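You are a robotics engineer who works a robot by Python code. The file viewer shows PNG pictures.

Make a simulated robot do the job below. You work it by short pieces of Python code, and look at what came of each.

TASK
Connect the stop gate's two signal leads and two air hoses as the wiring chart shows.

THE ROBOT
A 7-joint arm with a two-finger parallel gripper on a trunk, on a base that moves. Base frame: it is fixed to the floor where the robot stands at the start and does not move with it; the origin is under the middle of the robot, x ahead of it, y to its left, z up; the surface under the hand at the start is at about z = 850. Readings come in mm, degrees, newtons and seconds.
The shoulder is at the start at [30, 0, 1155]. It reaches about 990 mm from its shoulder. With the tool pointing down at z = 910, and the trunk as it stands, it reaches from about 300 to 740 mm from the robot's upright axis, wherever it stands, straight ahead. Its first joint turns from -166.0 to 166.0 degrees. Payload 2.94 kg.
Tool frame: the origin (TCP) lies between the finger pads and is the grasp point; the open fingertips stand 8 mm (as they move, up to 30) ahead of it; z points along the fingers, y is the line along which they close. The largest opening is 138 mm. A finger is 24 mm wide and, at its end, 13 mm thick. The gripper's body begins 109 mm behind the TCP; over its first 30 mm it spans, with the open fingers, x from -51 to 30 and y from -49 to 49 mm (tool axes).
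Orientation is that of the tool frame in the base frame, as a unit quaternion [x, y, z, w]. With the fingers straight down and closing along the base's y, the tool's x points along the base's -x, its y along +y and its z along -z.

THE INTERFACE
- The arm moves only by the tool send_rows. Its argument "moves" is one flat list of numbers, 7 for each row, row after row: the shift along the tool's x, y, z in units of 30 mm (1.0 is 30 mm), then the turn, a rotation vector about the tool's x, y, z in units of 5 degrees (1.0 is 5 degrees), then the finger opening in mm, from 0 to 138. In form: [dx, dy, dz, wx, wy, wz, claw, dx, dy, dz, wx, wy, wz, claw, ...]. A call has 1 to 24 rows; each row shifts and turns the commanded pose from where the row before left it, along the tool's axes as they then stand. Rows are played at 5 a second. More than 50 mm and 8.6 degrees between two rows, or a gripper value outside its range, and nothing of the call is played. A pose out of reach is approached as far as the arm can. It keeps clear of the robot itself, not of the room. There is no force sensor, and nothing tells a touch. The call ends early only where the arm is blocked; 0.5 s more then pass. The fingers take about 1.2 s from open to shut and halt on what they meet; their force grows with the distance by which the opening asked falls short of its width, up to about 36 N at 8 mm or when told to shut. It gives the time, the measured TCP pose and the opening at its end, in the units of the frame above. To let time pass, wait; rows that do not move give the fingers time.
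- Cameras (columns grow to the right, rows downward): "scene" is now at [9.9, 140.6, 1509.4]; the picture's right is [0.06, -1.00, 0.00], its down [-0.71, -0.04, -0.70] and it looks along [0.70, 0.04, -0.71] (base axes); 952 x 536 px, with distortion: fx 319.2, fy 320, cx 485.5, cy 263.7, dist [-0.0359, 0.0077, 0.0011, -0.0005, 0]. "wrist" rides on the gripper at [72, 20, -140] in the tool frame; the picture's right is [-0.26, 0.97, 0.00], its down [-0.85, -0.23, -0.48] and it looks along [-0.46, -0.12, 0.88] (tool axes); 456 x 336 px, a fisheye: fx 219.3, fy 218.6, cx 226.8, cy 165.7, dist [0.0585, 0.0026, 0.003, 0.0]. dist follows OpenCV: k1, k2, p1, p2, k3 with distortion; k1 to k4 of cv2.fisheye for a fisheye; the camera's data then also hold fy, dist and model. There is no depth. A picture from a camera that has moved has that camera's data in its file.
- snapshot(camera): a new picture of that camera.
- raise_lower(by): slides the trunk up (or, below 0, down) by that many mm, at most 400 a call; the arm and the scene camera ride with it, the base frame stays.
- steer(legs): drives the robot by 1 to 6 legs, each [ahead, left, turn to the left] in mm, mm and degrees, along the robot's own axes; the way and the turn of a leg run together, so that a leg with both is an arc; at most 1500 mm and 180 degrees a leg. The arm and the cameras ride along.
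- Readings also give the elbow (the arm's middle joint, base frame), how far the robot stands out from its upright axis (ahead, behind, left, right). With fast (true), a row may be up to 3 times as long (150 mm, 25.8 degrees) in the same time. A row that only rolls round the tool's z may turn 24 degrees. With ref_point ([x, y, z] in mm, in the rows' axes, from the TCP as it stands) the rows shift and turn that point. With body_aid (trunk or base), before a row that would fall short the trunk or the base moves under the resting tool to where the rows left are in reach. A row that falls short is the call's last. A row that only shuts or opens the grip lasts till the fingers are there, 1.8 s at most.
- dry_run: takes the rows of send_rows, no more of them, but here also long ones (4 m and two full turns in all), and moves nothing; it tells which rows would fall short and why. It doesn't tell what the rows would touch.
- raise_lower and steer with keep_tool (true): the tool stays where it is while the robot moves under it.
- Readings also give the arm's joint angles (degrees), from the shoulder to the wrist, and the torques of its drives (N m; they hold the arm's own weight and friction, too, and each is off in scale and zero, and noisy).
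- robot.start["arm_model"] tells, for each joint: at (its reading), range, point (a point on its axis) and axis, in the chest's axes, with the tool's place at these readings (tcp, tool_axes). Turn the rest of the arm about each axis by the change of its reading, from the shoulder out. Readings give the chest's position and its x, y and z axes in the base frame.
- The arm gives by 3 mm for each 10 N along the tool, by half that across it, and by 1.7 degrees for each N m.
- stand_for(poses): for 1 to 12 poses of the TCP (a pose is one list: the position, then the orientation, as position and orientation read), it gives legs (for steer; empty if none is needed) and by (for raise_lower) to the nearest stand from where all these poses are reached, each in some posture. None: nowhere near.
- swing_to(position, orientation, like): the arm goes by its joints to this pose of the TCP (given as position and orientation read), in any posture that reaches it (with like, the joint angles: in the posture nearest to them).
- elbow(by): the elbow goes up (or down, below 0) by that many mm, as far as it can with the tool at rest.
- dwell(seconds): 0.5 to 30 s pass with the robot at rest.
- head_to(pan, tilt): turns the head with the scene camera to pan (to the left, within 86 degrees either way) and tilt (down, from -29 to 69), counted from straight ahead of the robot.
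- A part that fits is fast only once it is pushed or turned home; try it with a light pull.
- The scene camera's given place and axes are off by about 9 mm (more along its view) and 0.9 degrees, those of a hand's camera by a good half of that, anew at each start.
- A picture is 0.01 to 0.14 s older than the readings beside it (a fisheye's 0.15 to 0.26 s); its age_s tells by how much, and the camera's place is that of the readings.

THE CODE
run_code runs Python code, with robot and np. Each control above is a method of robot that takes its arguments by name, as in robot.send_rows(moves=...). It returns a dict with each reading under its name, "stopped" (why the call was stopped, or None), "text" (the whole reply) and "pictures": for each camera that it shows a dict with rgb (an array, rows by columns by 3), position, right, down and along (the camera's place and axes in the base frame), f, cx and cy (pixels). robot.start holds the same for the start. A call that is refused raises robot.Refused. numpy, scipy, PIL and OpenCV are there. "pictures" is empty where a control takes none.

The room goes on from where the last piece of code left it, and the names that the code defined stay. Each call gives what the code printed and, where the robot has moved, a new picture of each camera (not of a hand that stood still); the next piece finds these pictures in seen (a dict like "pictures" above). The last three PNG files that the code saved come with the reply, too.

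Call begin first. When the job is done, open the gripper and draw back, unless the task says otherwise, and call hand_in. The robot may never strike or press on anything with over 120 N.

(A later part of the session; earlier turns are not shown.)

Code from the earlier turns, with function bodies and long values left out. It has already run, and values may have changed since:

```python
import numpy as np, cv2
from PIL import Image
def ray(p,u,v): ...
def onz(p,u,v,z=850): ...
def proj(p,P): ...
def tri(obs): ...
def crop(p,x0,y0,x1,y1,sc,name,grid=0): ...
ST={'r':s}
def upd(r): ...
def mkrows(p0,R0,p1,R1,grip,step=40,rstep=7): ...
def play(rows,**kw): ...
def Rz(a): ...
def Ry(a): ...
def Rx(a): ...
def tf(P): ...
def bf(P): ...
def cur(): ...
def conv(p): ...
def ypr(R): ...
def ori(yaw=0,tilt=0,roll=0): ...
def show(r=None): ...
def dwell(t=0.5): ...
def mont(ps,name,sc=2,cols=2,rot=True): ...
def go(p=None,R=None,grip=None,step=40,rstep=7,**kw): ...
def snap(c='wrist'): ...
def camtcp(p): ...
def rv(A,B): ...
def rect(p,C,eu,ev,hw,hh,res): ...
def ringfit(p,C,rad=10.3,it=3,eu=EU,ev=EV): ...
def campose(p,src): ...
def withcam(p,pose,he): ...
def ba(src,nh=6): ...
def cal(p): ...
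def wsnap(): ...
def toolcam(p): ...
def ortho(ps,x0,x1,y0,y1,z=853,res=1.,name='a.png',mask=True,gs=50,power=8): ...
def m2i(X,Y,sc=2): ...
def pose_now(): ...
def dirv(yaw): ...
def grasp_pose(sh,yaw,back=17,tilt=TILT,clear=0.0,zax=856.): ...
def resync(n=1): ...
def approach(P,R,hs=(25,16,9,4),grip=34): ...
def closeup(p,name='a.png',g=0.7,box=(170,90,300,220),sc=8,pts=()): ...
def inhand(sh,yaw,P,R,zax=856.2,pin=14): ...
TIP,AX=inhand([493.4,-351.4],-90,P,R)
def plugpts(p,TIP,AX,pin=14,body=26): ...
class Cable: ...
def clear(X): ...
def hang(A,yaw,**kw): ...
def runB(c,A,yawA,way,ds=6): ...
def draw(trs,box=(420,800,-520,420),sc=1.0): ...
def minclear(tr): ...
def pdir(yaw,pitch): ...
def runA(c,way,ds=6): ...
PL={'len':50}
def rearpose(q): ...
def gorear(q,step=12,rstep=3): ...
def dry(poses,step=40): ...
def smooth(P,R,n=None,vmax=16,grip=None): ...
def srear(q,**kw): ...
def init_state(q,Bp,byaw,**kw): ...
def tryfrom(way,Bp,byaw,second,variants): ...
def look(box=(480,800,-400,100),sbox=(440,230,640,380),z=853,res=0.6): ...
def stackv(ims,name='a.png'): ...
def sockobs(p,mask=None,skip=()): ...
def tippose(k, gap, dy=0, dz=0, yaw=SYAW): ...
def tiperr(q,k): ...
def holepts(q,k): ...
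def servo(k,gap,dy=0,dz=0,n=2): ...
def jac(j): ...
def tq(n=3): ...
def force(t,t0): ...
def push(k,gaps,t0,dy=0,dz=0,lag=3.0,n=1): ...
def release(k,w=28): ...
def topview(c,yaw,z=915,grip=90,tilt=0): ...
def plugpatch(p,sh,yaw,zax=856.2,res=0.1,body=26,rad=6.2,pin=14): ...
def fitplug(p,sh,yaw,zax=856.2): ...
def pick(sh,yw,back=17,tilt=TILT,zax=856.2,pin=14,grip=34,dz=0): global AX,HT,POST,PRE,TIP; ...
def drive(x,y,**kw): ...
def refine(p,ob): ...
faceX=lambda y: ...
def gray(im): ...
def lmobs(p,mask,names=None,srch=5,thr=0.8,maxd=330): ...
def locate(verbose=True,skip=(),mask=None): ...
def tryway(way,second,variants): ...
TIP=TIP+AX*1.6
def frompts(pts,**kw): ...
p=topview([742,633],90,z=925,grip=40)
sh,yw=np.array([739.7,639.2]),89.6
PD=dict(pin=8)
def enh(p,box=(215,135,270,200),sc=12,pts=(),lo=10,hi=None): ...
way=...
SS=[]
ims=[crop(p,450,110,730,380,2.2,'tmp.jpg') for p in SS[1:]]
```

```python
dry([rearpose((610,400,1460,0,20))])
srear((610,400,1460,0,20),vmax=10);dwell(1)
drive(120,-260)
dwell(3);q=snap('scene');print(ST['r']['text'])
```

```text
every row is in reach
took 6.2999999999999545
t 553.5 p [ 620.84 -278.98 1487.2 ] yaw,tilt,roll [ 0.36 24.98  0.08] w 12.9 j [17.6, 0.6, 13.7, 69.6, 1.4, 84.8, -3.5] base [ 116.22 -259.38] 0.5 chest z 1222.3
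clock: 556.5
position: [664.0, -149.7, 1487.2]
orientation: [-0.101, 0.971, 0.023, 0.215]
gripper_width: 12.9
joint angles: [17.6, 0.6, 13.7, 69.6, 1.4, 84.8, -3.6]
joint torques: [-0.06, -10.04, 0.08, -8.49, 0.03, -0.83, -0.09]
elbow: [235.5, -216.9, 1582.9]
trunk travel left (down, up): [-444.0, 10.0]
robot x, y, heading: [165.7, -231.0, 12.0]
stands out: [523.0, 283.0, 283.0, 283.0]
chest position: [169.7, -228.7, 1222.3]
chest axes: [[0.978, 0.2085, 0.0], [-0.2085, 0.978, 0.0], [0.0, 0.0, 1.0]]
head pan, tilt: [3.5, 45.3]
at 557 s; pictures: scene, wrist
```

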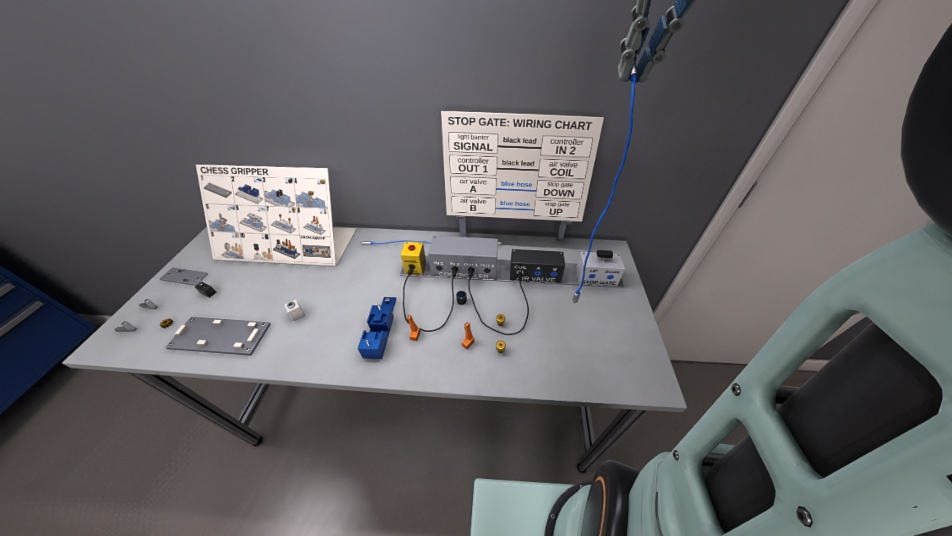

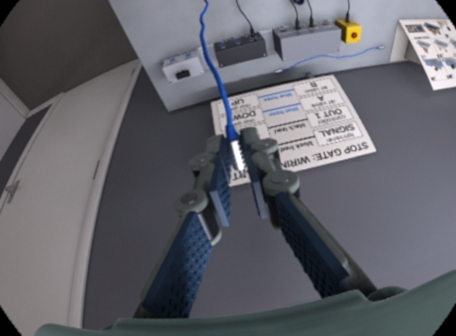

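```python
way=[(700,-470,1340,20,25),(700,-470,1275,30,20),(695,-420,1240,30,10),(675,-360,1180,25,5),(670,-300,1100,15,0)]
dry([rearpose(q) for q in way])
srear(way[0],vmax=10);dwell(2)
SS=[];WW=[]
for q_ in way[1:]:
    srear(q_,vmax=8);dwell();SS.append(snap('scene'));WW.append(wsnap())
show()
ims=[ortho([p],420,800,-580,-150,z=855,res=0.9,mask=False,name=None) for p in WW]
im2=[crop(p,520,220,700,400,ims[0].shape[1]/180,'tmp.jpg')[:,:ims[0].shape[1]] for p in SS]
a=np.hstack(ims);b=np.hstack(im2);w=min(a.shape[1],b.shape[1]);stackv([a[:,:w],b[:,:w]])
```

```text
every row is in reach
t 579.0 p [ 685.64 -296.04 1122.3 ] yaw,tilt,roll [15.35  5.06 -0.03] w 12.9 j [7.7, 26.4, 2.9, 92.3, 0.6, 56.5, -20.3] base [ 116.32 -259.4 ] 0.5 chest z 1222.3
at 579 s; pictures: scene, wrist, a.png
```

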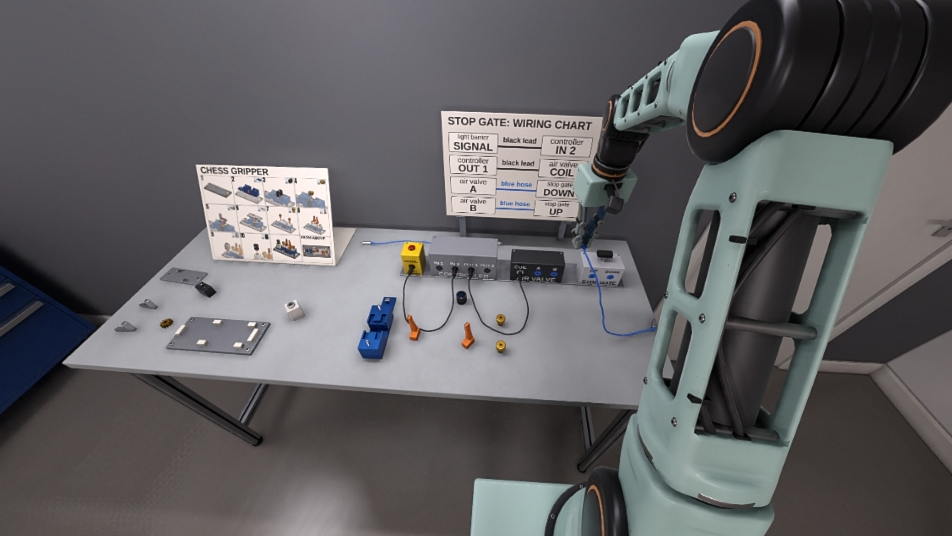

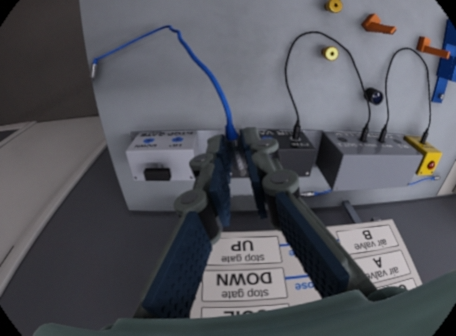

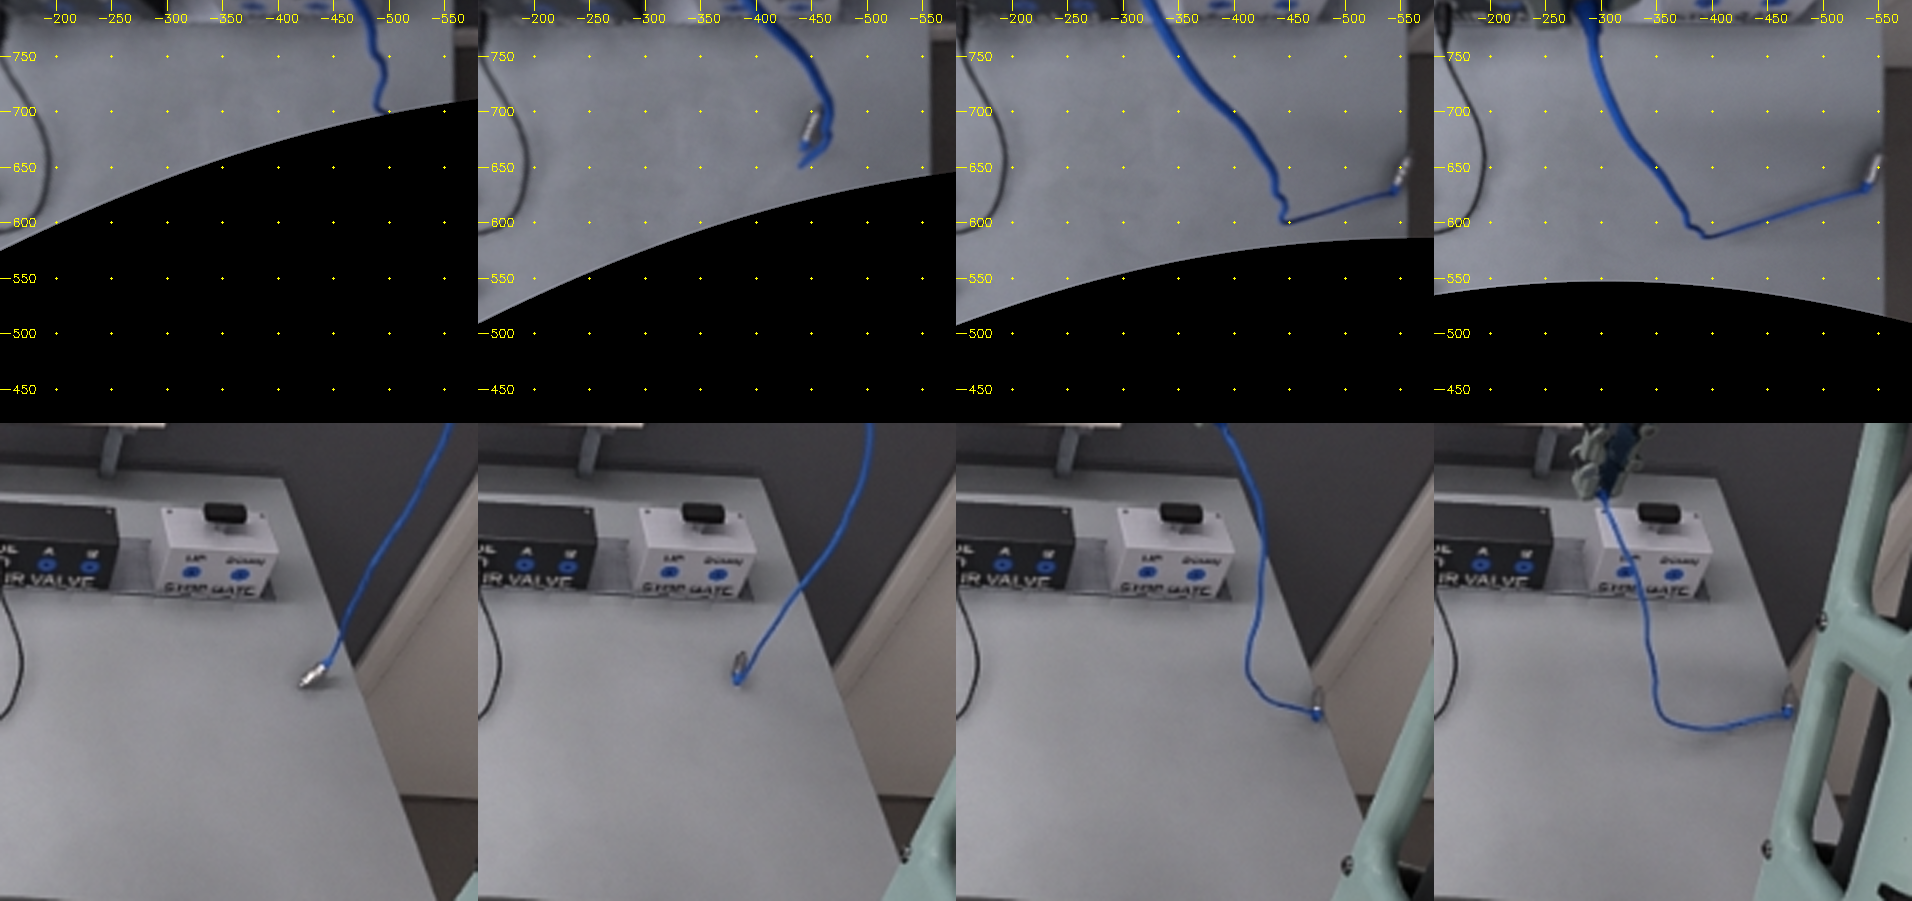

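```python
def film(way,vmax=7,box=(420,800,-580,-150),sbox=(520,220,700,400),name='a.png'):
    SS=[];WW=[]
    for q_ in way:
        srear(q_,vmax=vmax);dwell();SS.append(snap('scene'));WW.append(wsnap())
    ims=[ortho([p],*box,z=855,res=0.9,mask=False,name=None) for p in WW]
    im2=[crop(p,*sbox,ims[0].shape[1]/(sbox[2]-sbox[0]),'tmp.jpg')[:,:ims[0].shape[1]] for p in SS]
    a=np.hstack(ims);b=np.hstack(im2);w=min(a.shape[1],b.shape[1]);stackv([a[:,:w],b[:,:w]],name)
film([(670,-300,1165,20,0),(675,-400,1228,30,0),(680,-460,1248,40,0),(680,-400,1246,45,0)])
```

```text
at 595 s; pictures: scene, wrist, a.png
```

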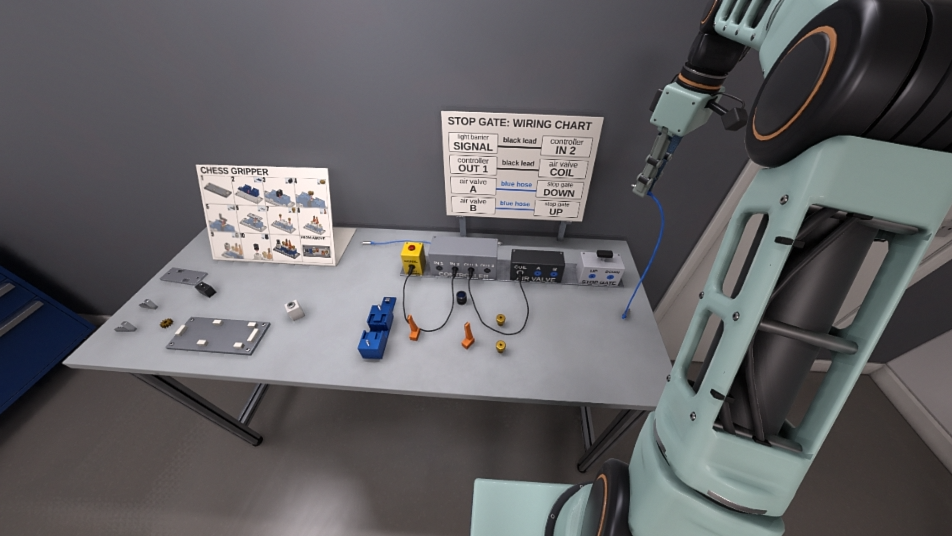

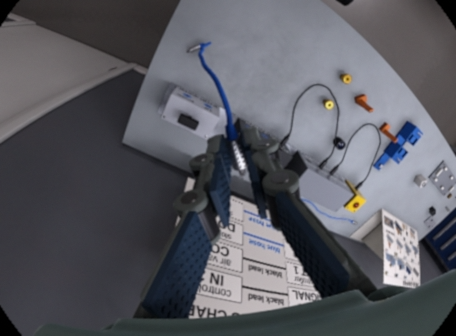

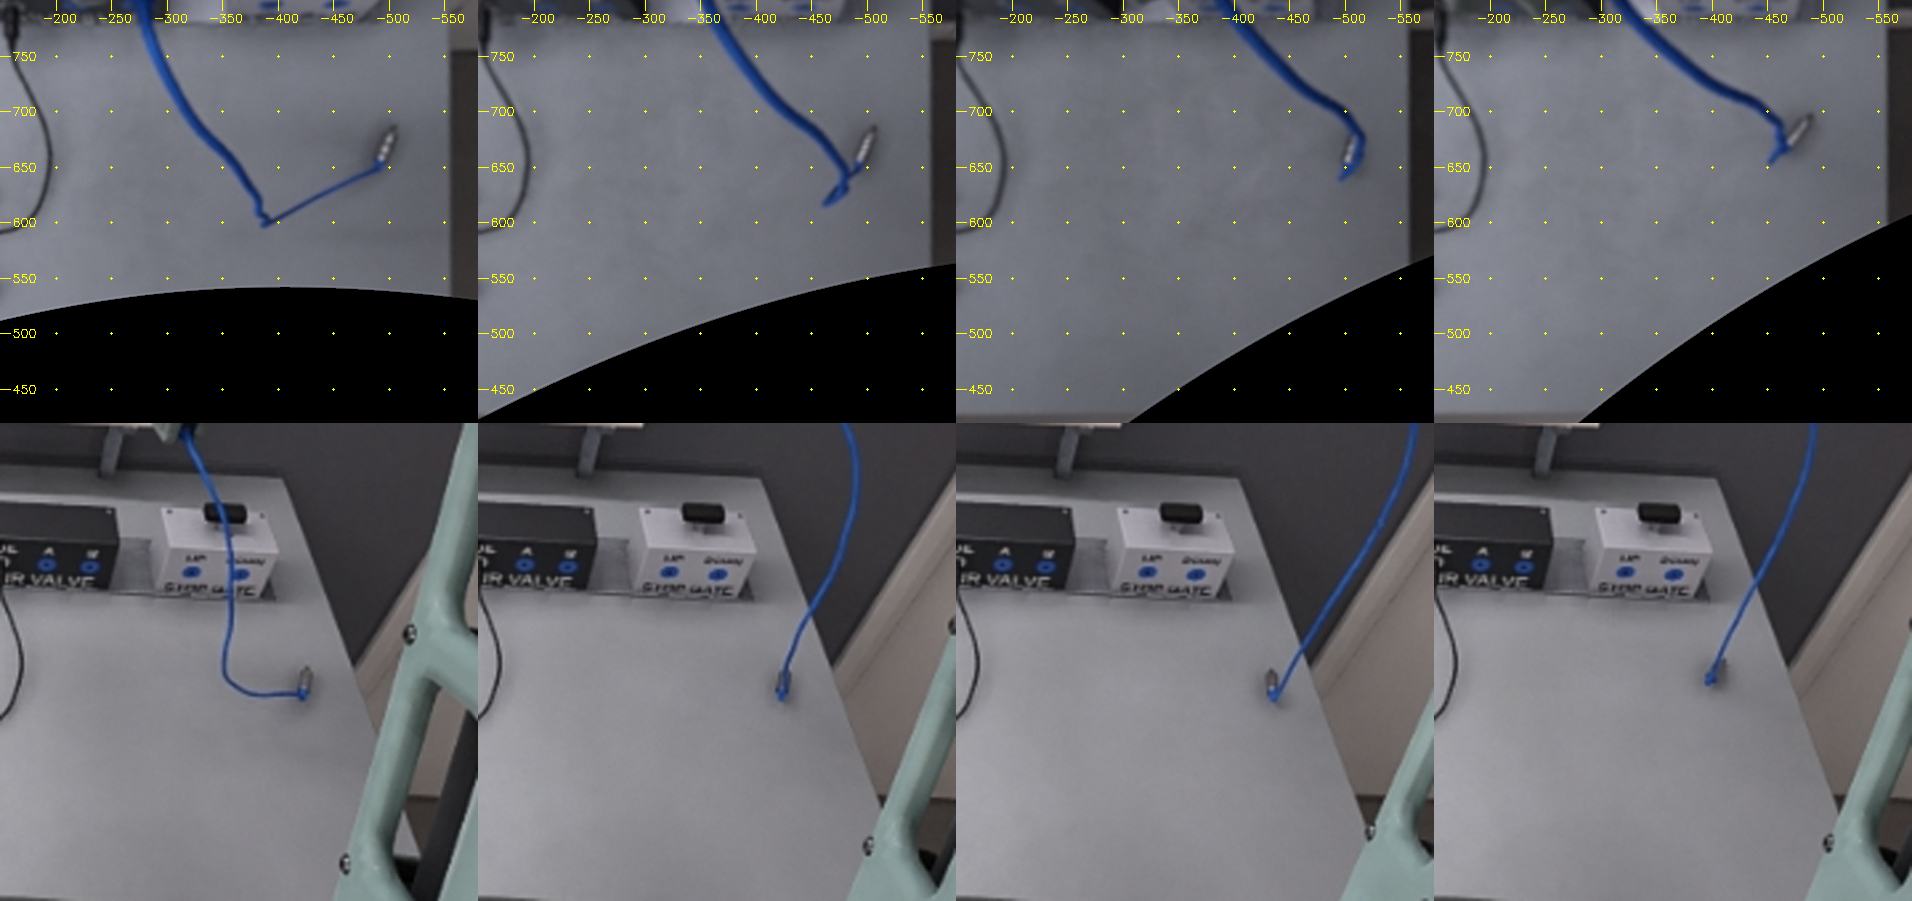

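```python
film([(715,-365,1252,50,0),(715,-335,1235,45,0),(700,-300,1180,30,0),(685,-270,1100,15,0)],vmax=6)
```

```text
at 610 s; pictures: scene, wrist, a.png
```

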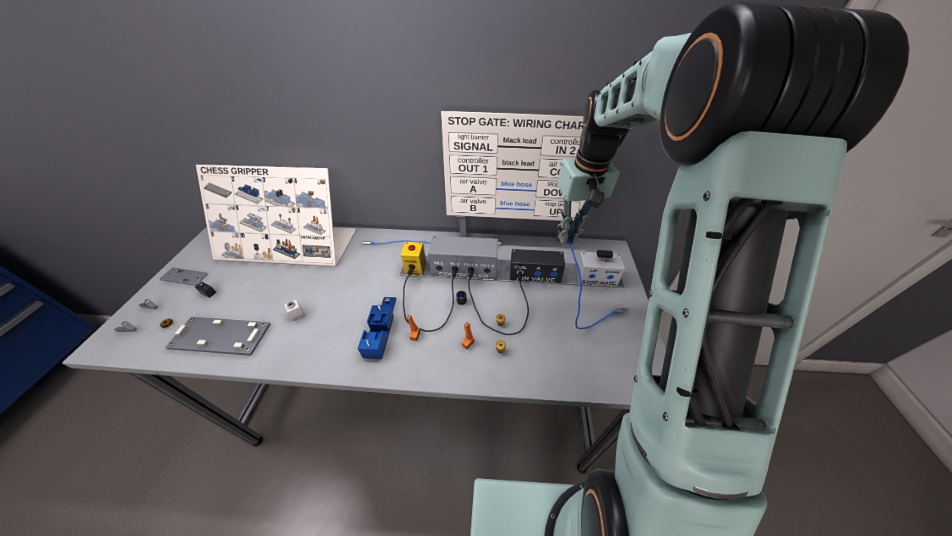

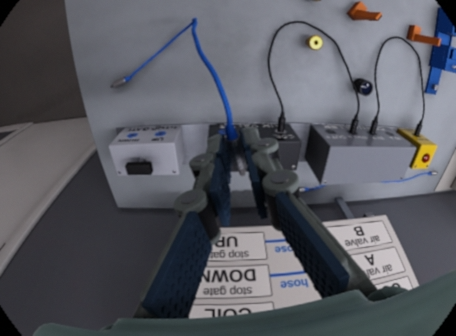

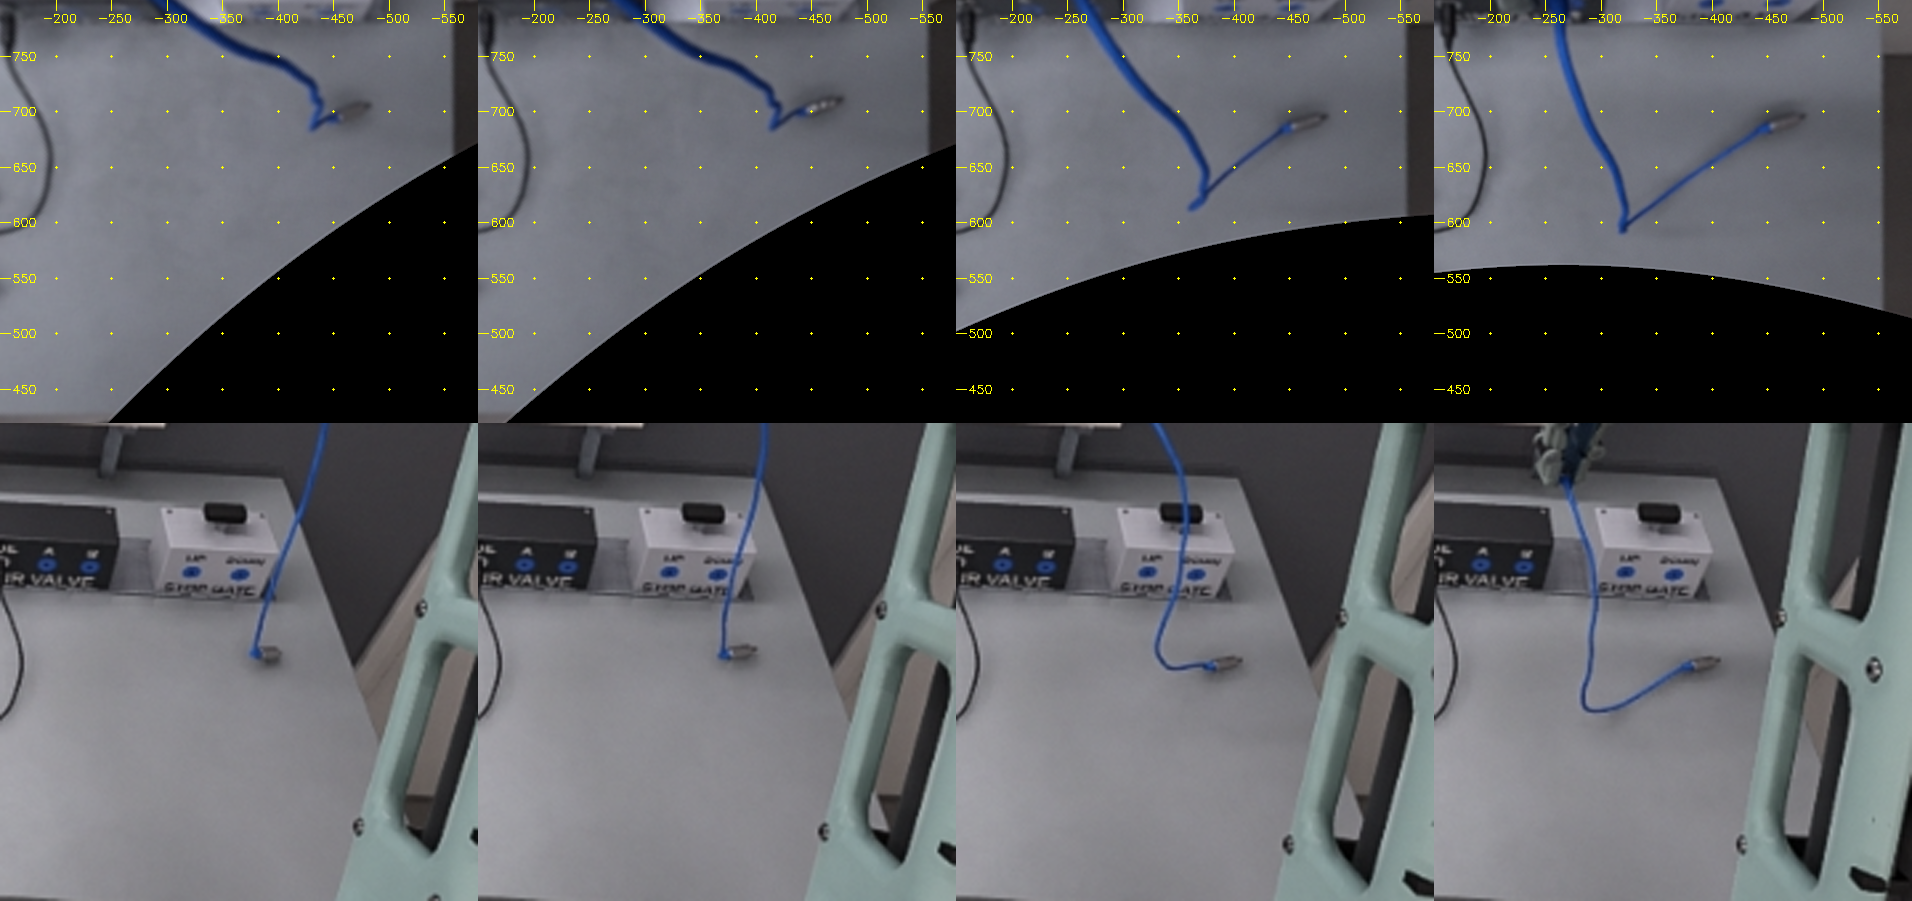

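```python
film([(695,-262,1030,10,0),(712,-265,960,5,0),(722,-273,896,0,0)],vmax=7,name='c.png')
smooth(*tippose('B',8),vmax=5);dwell()
q1=servo('B',3)
Image.fromarray(np.hstack([enh(POST,pts=plugpts(q1,TIP,AX,**PD)),enh(q1,pts=plugpts(q1,TIP,AX,**PD)+holepts(q1,'B'))])).save('b.png')
```

```text
locate ['OUT2', 'UP', 'DOWN', 'lCOIL', 'lUP', 'lDOWN', 'n5', 'v1', 'g1', 'g2', 'g3'] corr [ 0.62 -0.75 -0.54  0.06 -0.07 -0.03] rms 0.13
tip err [-3.21 -0.8  -0.12] [-0.    5.1  -0.31] [-0.14, -22.08, -0.18, -6.81, -0.05, -0.13, -0.05]
at 625 s; pictures: scene, wrist, c.png, b.png
```

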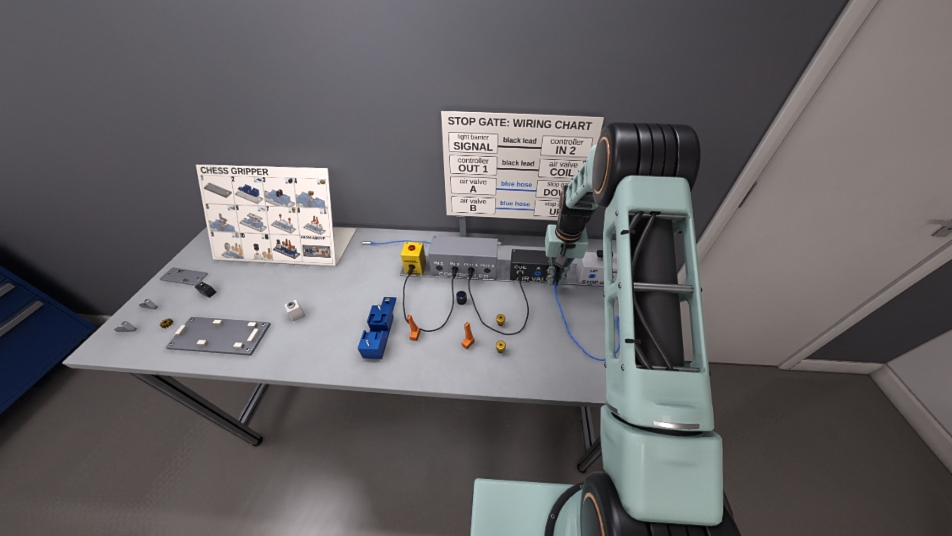

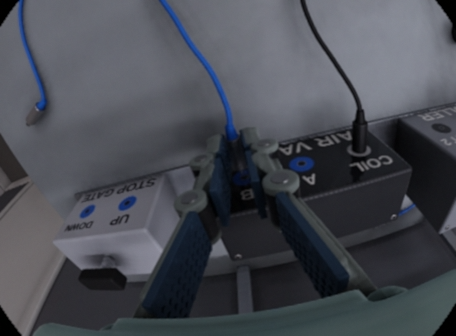

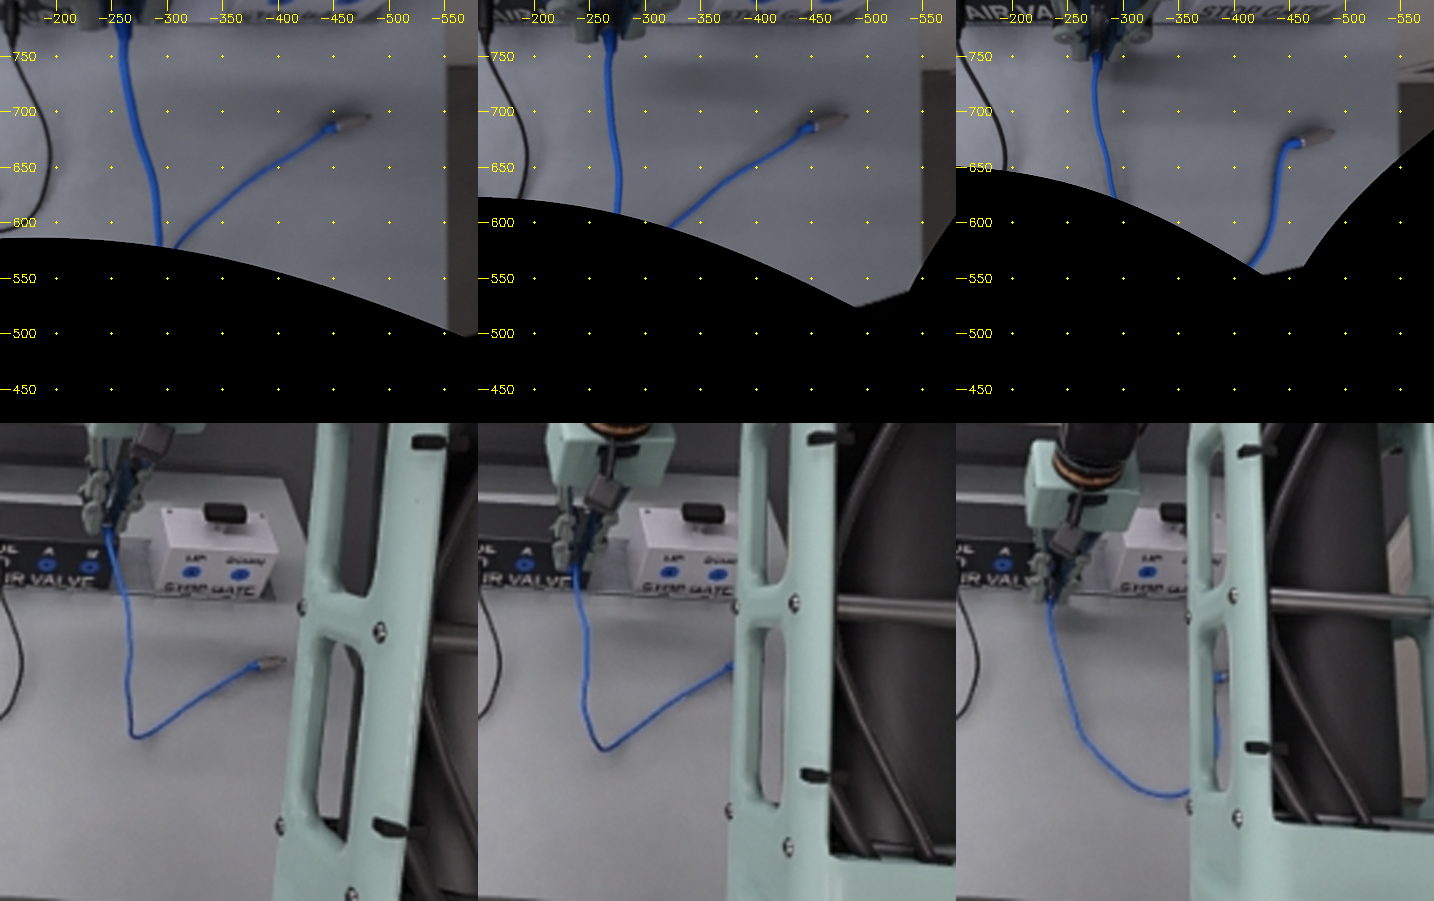

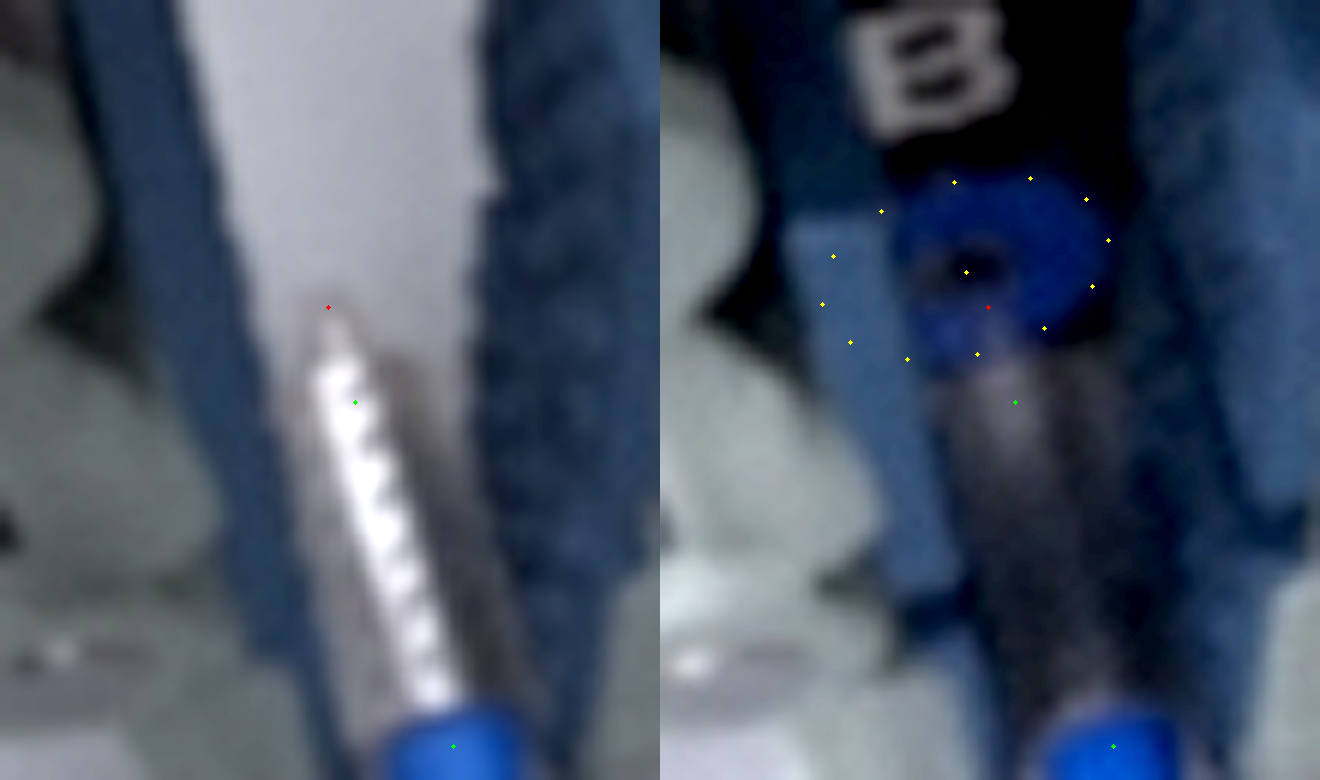

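```python
ST['cmd']=q1['pose'];go(*tippose('B',2.5,0,.3));T0=tq()
q=push('B',[1,-0.5,-2,-3.5,-5,-6.5,-8],T0,dz=.3,lag=3)
```

```text
cmd -1 tip [-1.44 -0.03  0.25] ypr [ 0.3   4.71 -0.06] F [-0.   0.  -0.1] w 12.9
cmd 0.5 tip [-0.47 -0.11  0.27] ypr [ 0.3   4.66 -0.06] F [ 1.4  0.4 -0.1] w 12.9
cmd 2 tip [ 1.09 -0.09  0.23] ypr [ 0.28  4.72 -0.06] F [ 3.8  0.3 -2.2] w 12.9
cmd 3.5 tip [ 1.41 -0.11  0.27] ypr [ 0.29  4.49 -0.06] F [ 4.9  0.3 -0.9] w 12.9
cmd 5 tip [ 2.24 -0.07  0.25] ypr [ 0.28  4.37 -0.07] F [ 6.1  0.3 -1.9] w 12.9
cmd 6.5 tip [ 2.74 -0.08  0.27] ypr [ 0.28  4.3  -0.06] F [ 7.6  0.2 -1.5] w 12.9
held back
at 633 s; pictures: scene, wrist
```

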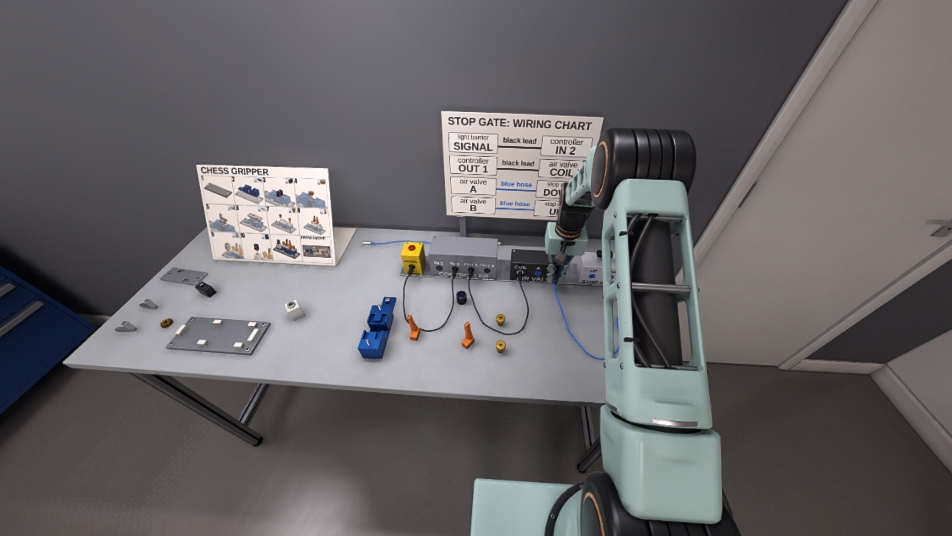

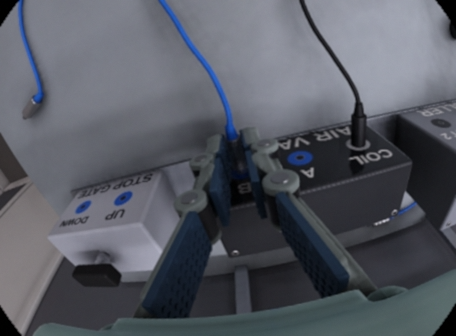

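```python
def bluepos(p):
    im=p['rgb'][118:150,220:246].astype(float);b=np.clip(im[...,2]-im[...,0]*1.0-45,0,None)
    rowsum=b.sum(1);return np.round(rowsum[12:]/rowsum.max(),2)
qa=q
q=push('B',[-8,-9.5,-11,-12.5,-14],T0,dz=.3,lag=7.5,n=1)
Image.fromarray(np.hstack([enh(x,box=(210,115,270,200),sc=10,pts=plugpts(x,TIP,AX,**PD)+holepts(x,'B')) for x in (q1,qa,q)])).save('b.png')
```

```text
cmd 8 tip [ 3.4  -0.09  0.24] ypr [ 0.28  4.13 -0.06] F [ 9.7  0.6 -2. ] w 12.9
cmd 9.5 tip [ 3.92 -0.07  0.23] ypr [ 0.27  4.01 -0.08] F [11.5  0.4 -1.9] w 12.9
cmd 11 tip [ 6.55 -0.1   0.22] ypr [ 0.28  4.17 -0.07] F [ 9.2  0.6 -1.1] w 12.9
cmd 12.5 tip [ 8.18 -0.09  0.24] ypr [ 0.28  4.16 -0.07] F [ 9.4  0.6 -1.1] w 12.9
cmd 14 tip [ 8.18 -0.06  0.21] ypr [ 0.27  3.95 -0.07] F [12.3  0.5 -1.2] w 12.9
at 638 s; pictures: scene, wrist, a.png, b.png
```

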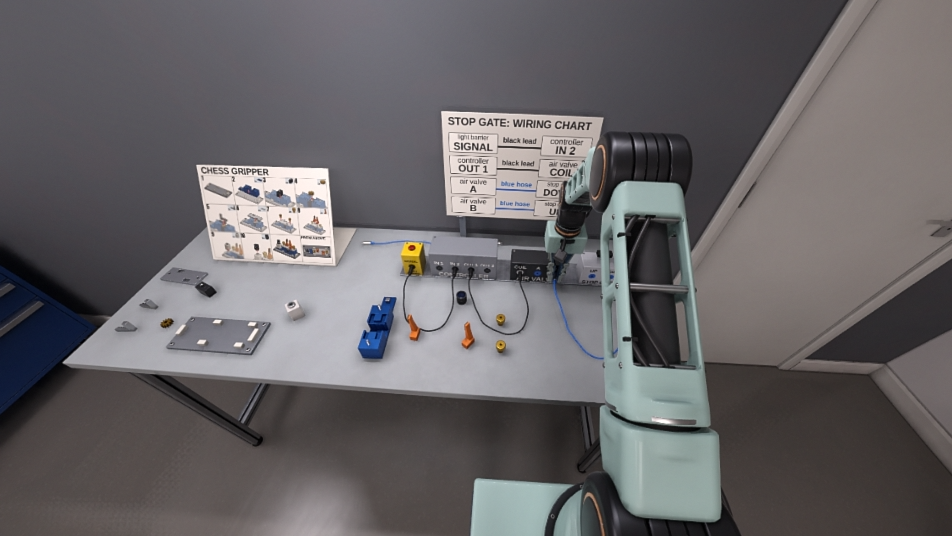

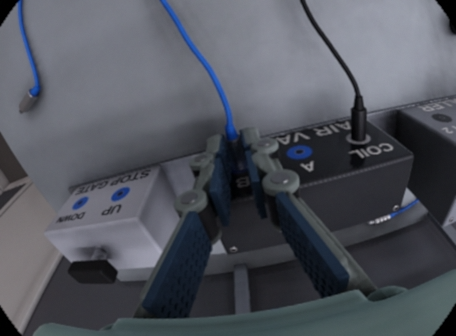

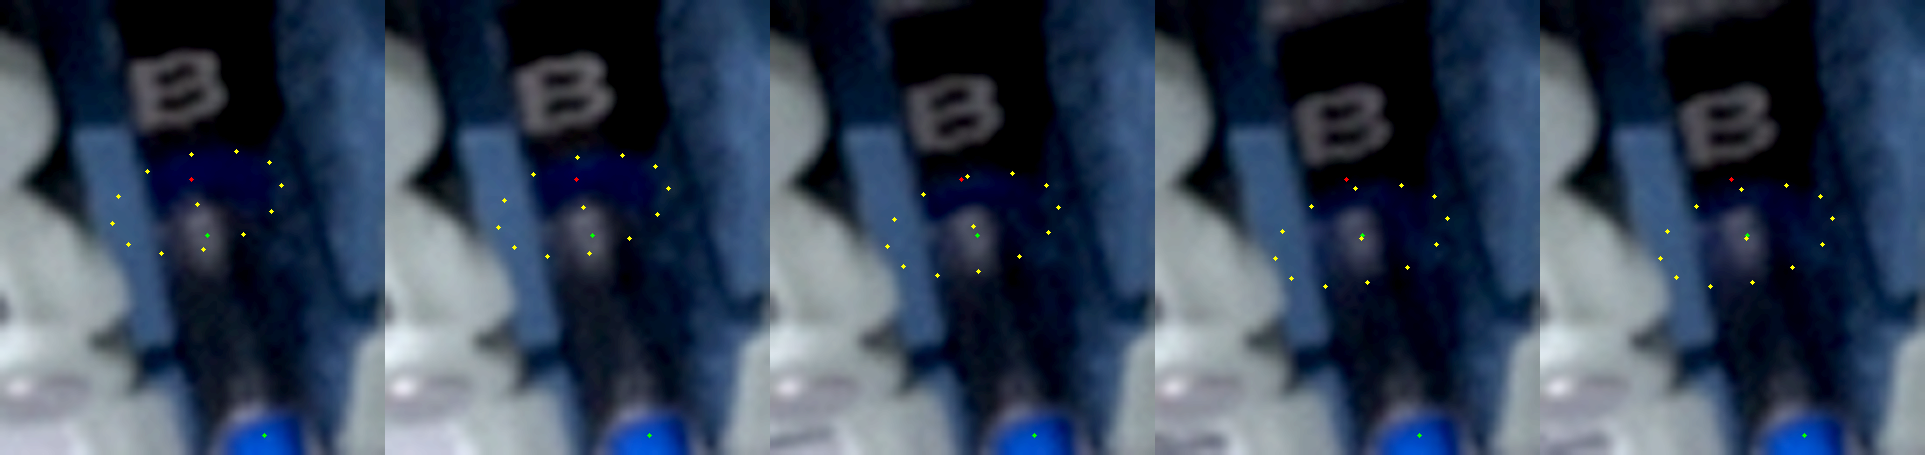

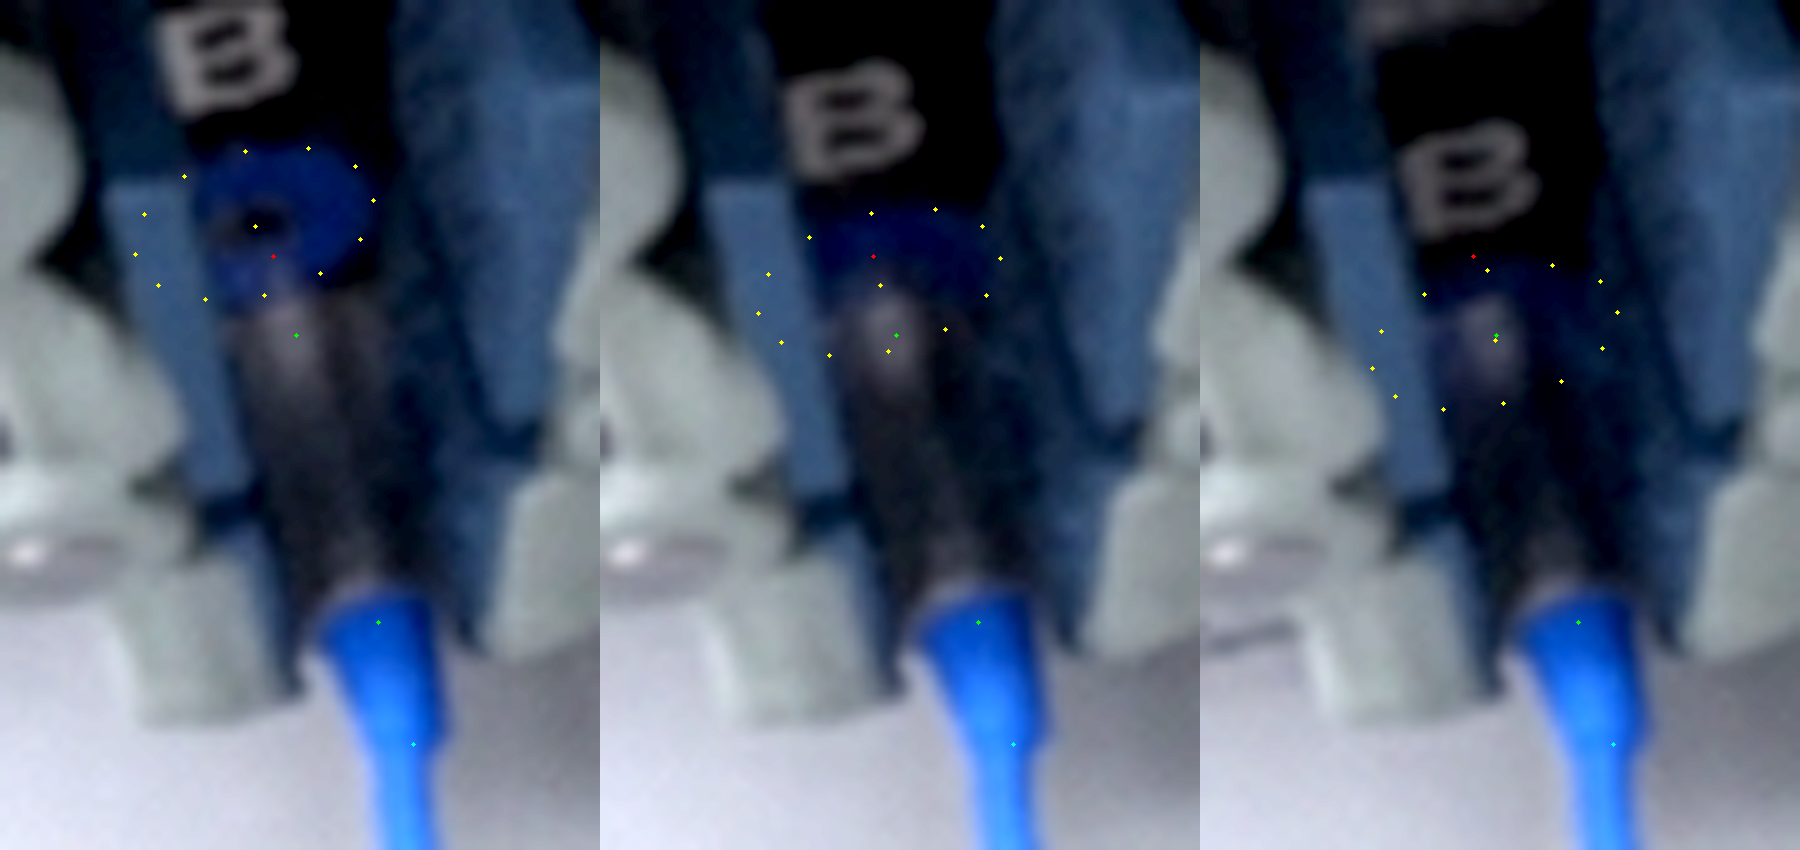

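```python
q=push('B',[-16,-8.8,-6,-12.2,-8.7],T0,dz=.3,lag=9,n=1)
release('B',26)
go([700,-400,1000],ori(-30,0),grip=60);dwell();pa=wsnap()
ortho([pa],560,800,-560,-240,z=856.5,res=0.3,gs=20,name='b.png',mask=False)
```

```text
!! deviation [-8.16  0.55  1.21] clock: 638.2
position: [799.8, -115.2, 918.2]
orientation: [-0.102, 0.994, 0.003, 0.032]
gripper_width: 12.9
joint angles: [0.7, 55.2, -2.0, 77.5, 2.3, 43.8, -3.1]
joint torques: [-0.89, -25.55, 0.54, -14.06, 0.22, -4.79, -0.02]
elbow: [509.2, -161.3, 1401.2]
joints allow a turn about the tool's z o
cmd 16 tip [ 8.23 -0.09  0.15] ypr [ 0.29  3.74 -0.05] F [15.9  0.5 -2.5] w 12.9
cmd 8.8 tip [ 8.24 -0.06  0.22] ypr [ 0.25  4.56 -0.12] F [2.4 1.5 0.2] w 12.9
cmd 6 tip [ 8.22 -0.08  0.23] ypr [ 0.23  4.89 -0.14] F [-3.9  2.3  3. ] w 12.9
cmd 12.2 tip [ 8.23 -0.05  0.21] ypr [ 0.22  4.43 -0.12] F [ 5.1  1.9 -0.2] w 12.9
cmd 8.7 tip [ 8.22 -0.07  0.22] ypr [ 0.22  4.76 -0.13] F [-0.   2.5  0.9] w 12.9
at 649 s; pictures: scene, wrist, a.png, b.png
```

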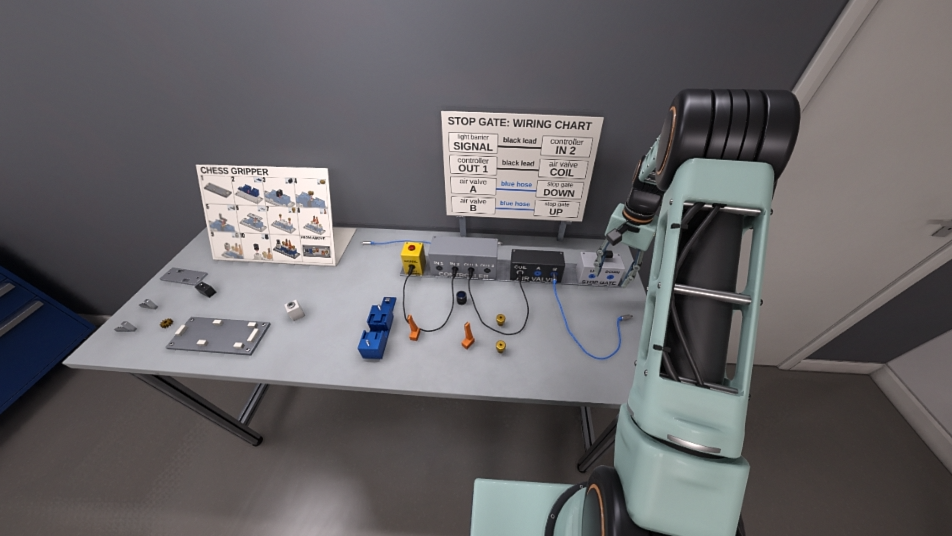

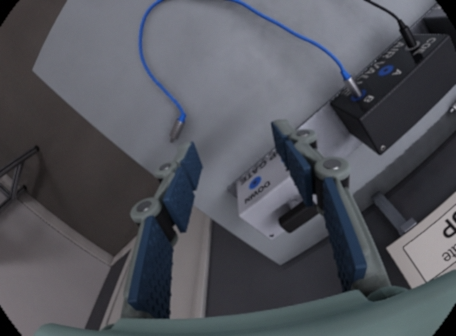

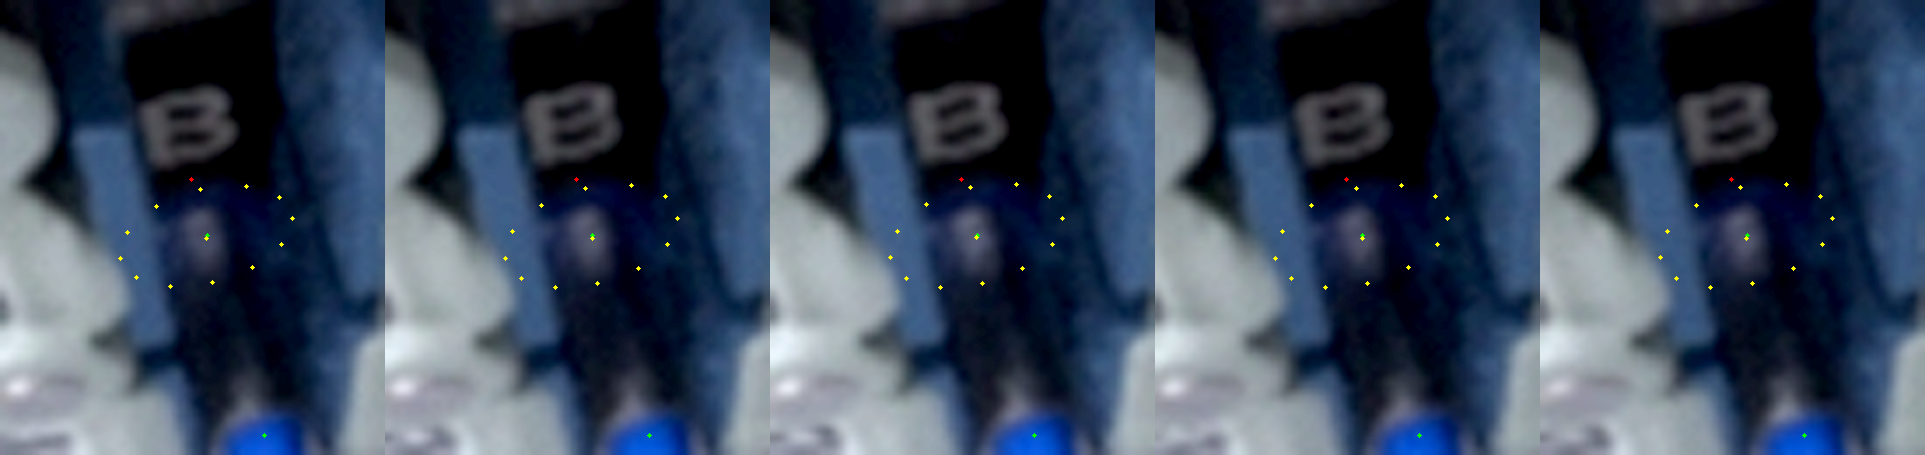

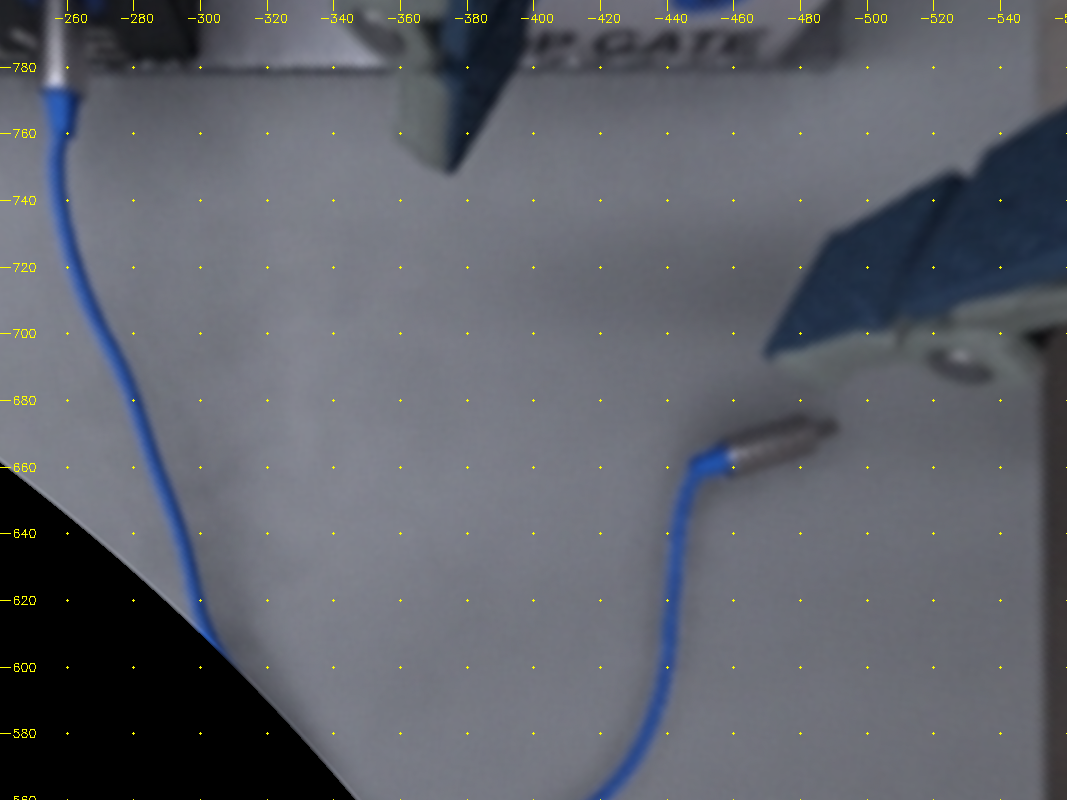

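```python
go([690,-520,990],ori(-73,0),grip=50)
p=topview([666,-470],-73,z=920,grip=50);show()
Image.fromarray(plugpatch(p,[670,-483],-73,pin=8,zax=856.4)).save('a.png')
```

```text
t 652.3 p [ 673.36 -534.48  923.3 ] yaw,tilt,roll [-72.94  -0.38  -0.49] w 49.5 j [17.7, 55.5, -17.4, 78.2, 18.8, 49.7, 33.1] base [ 116.32 -259.4 ] 0.5 chest z 1223.3
at 652 s; pictures: scene, wrist, a.png
```

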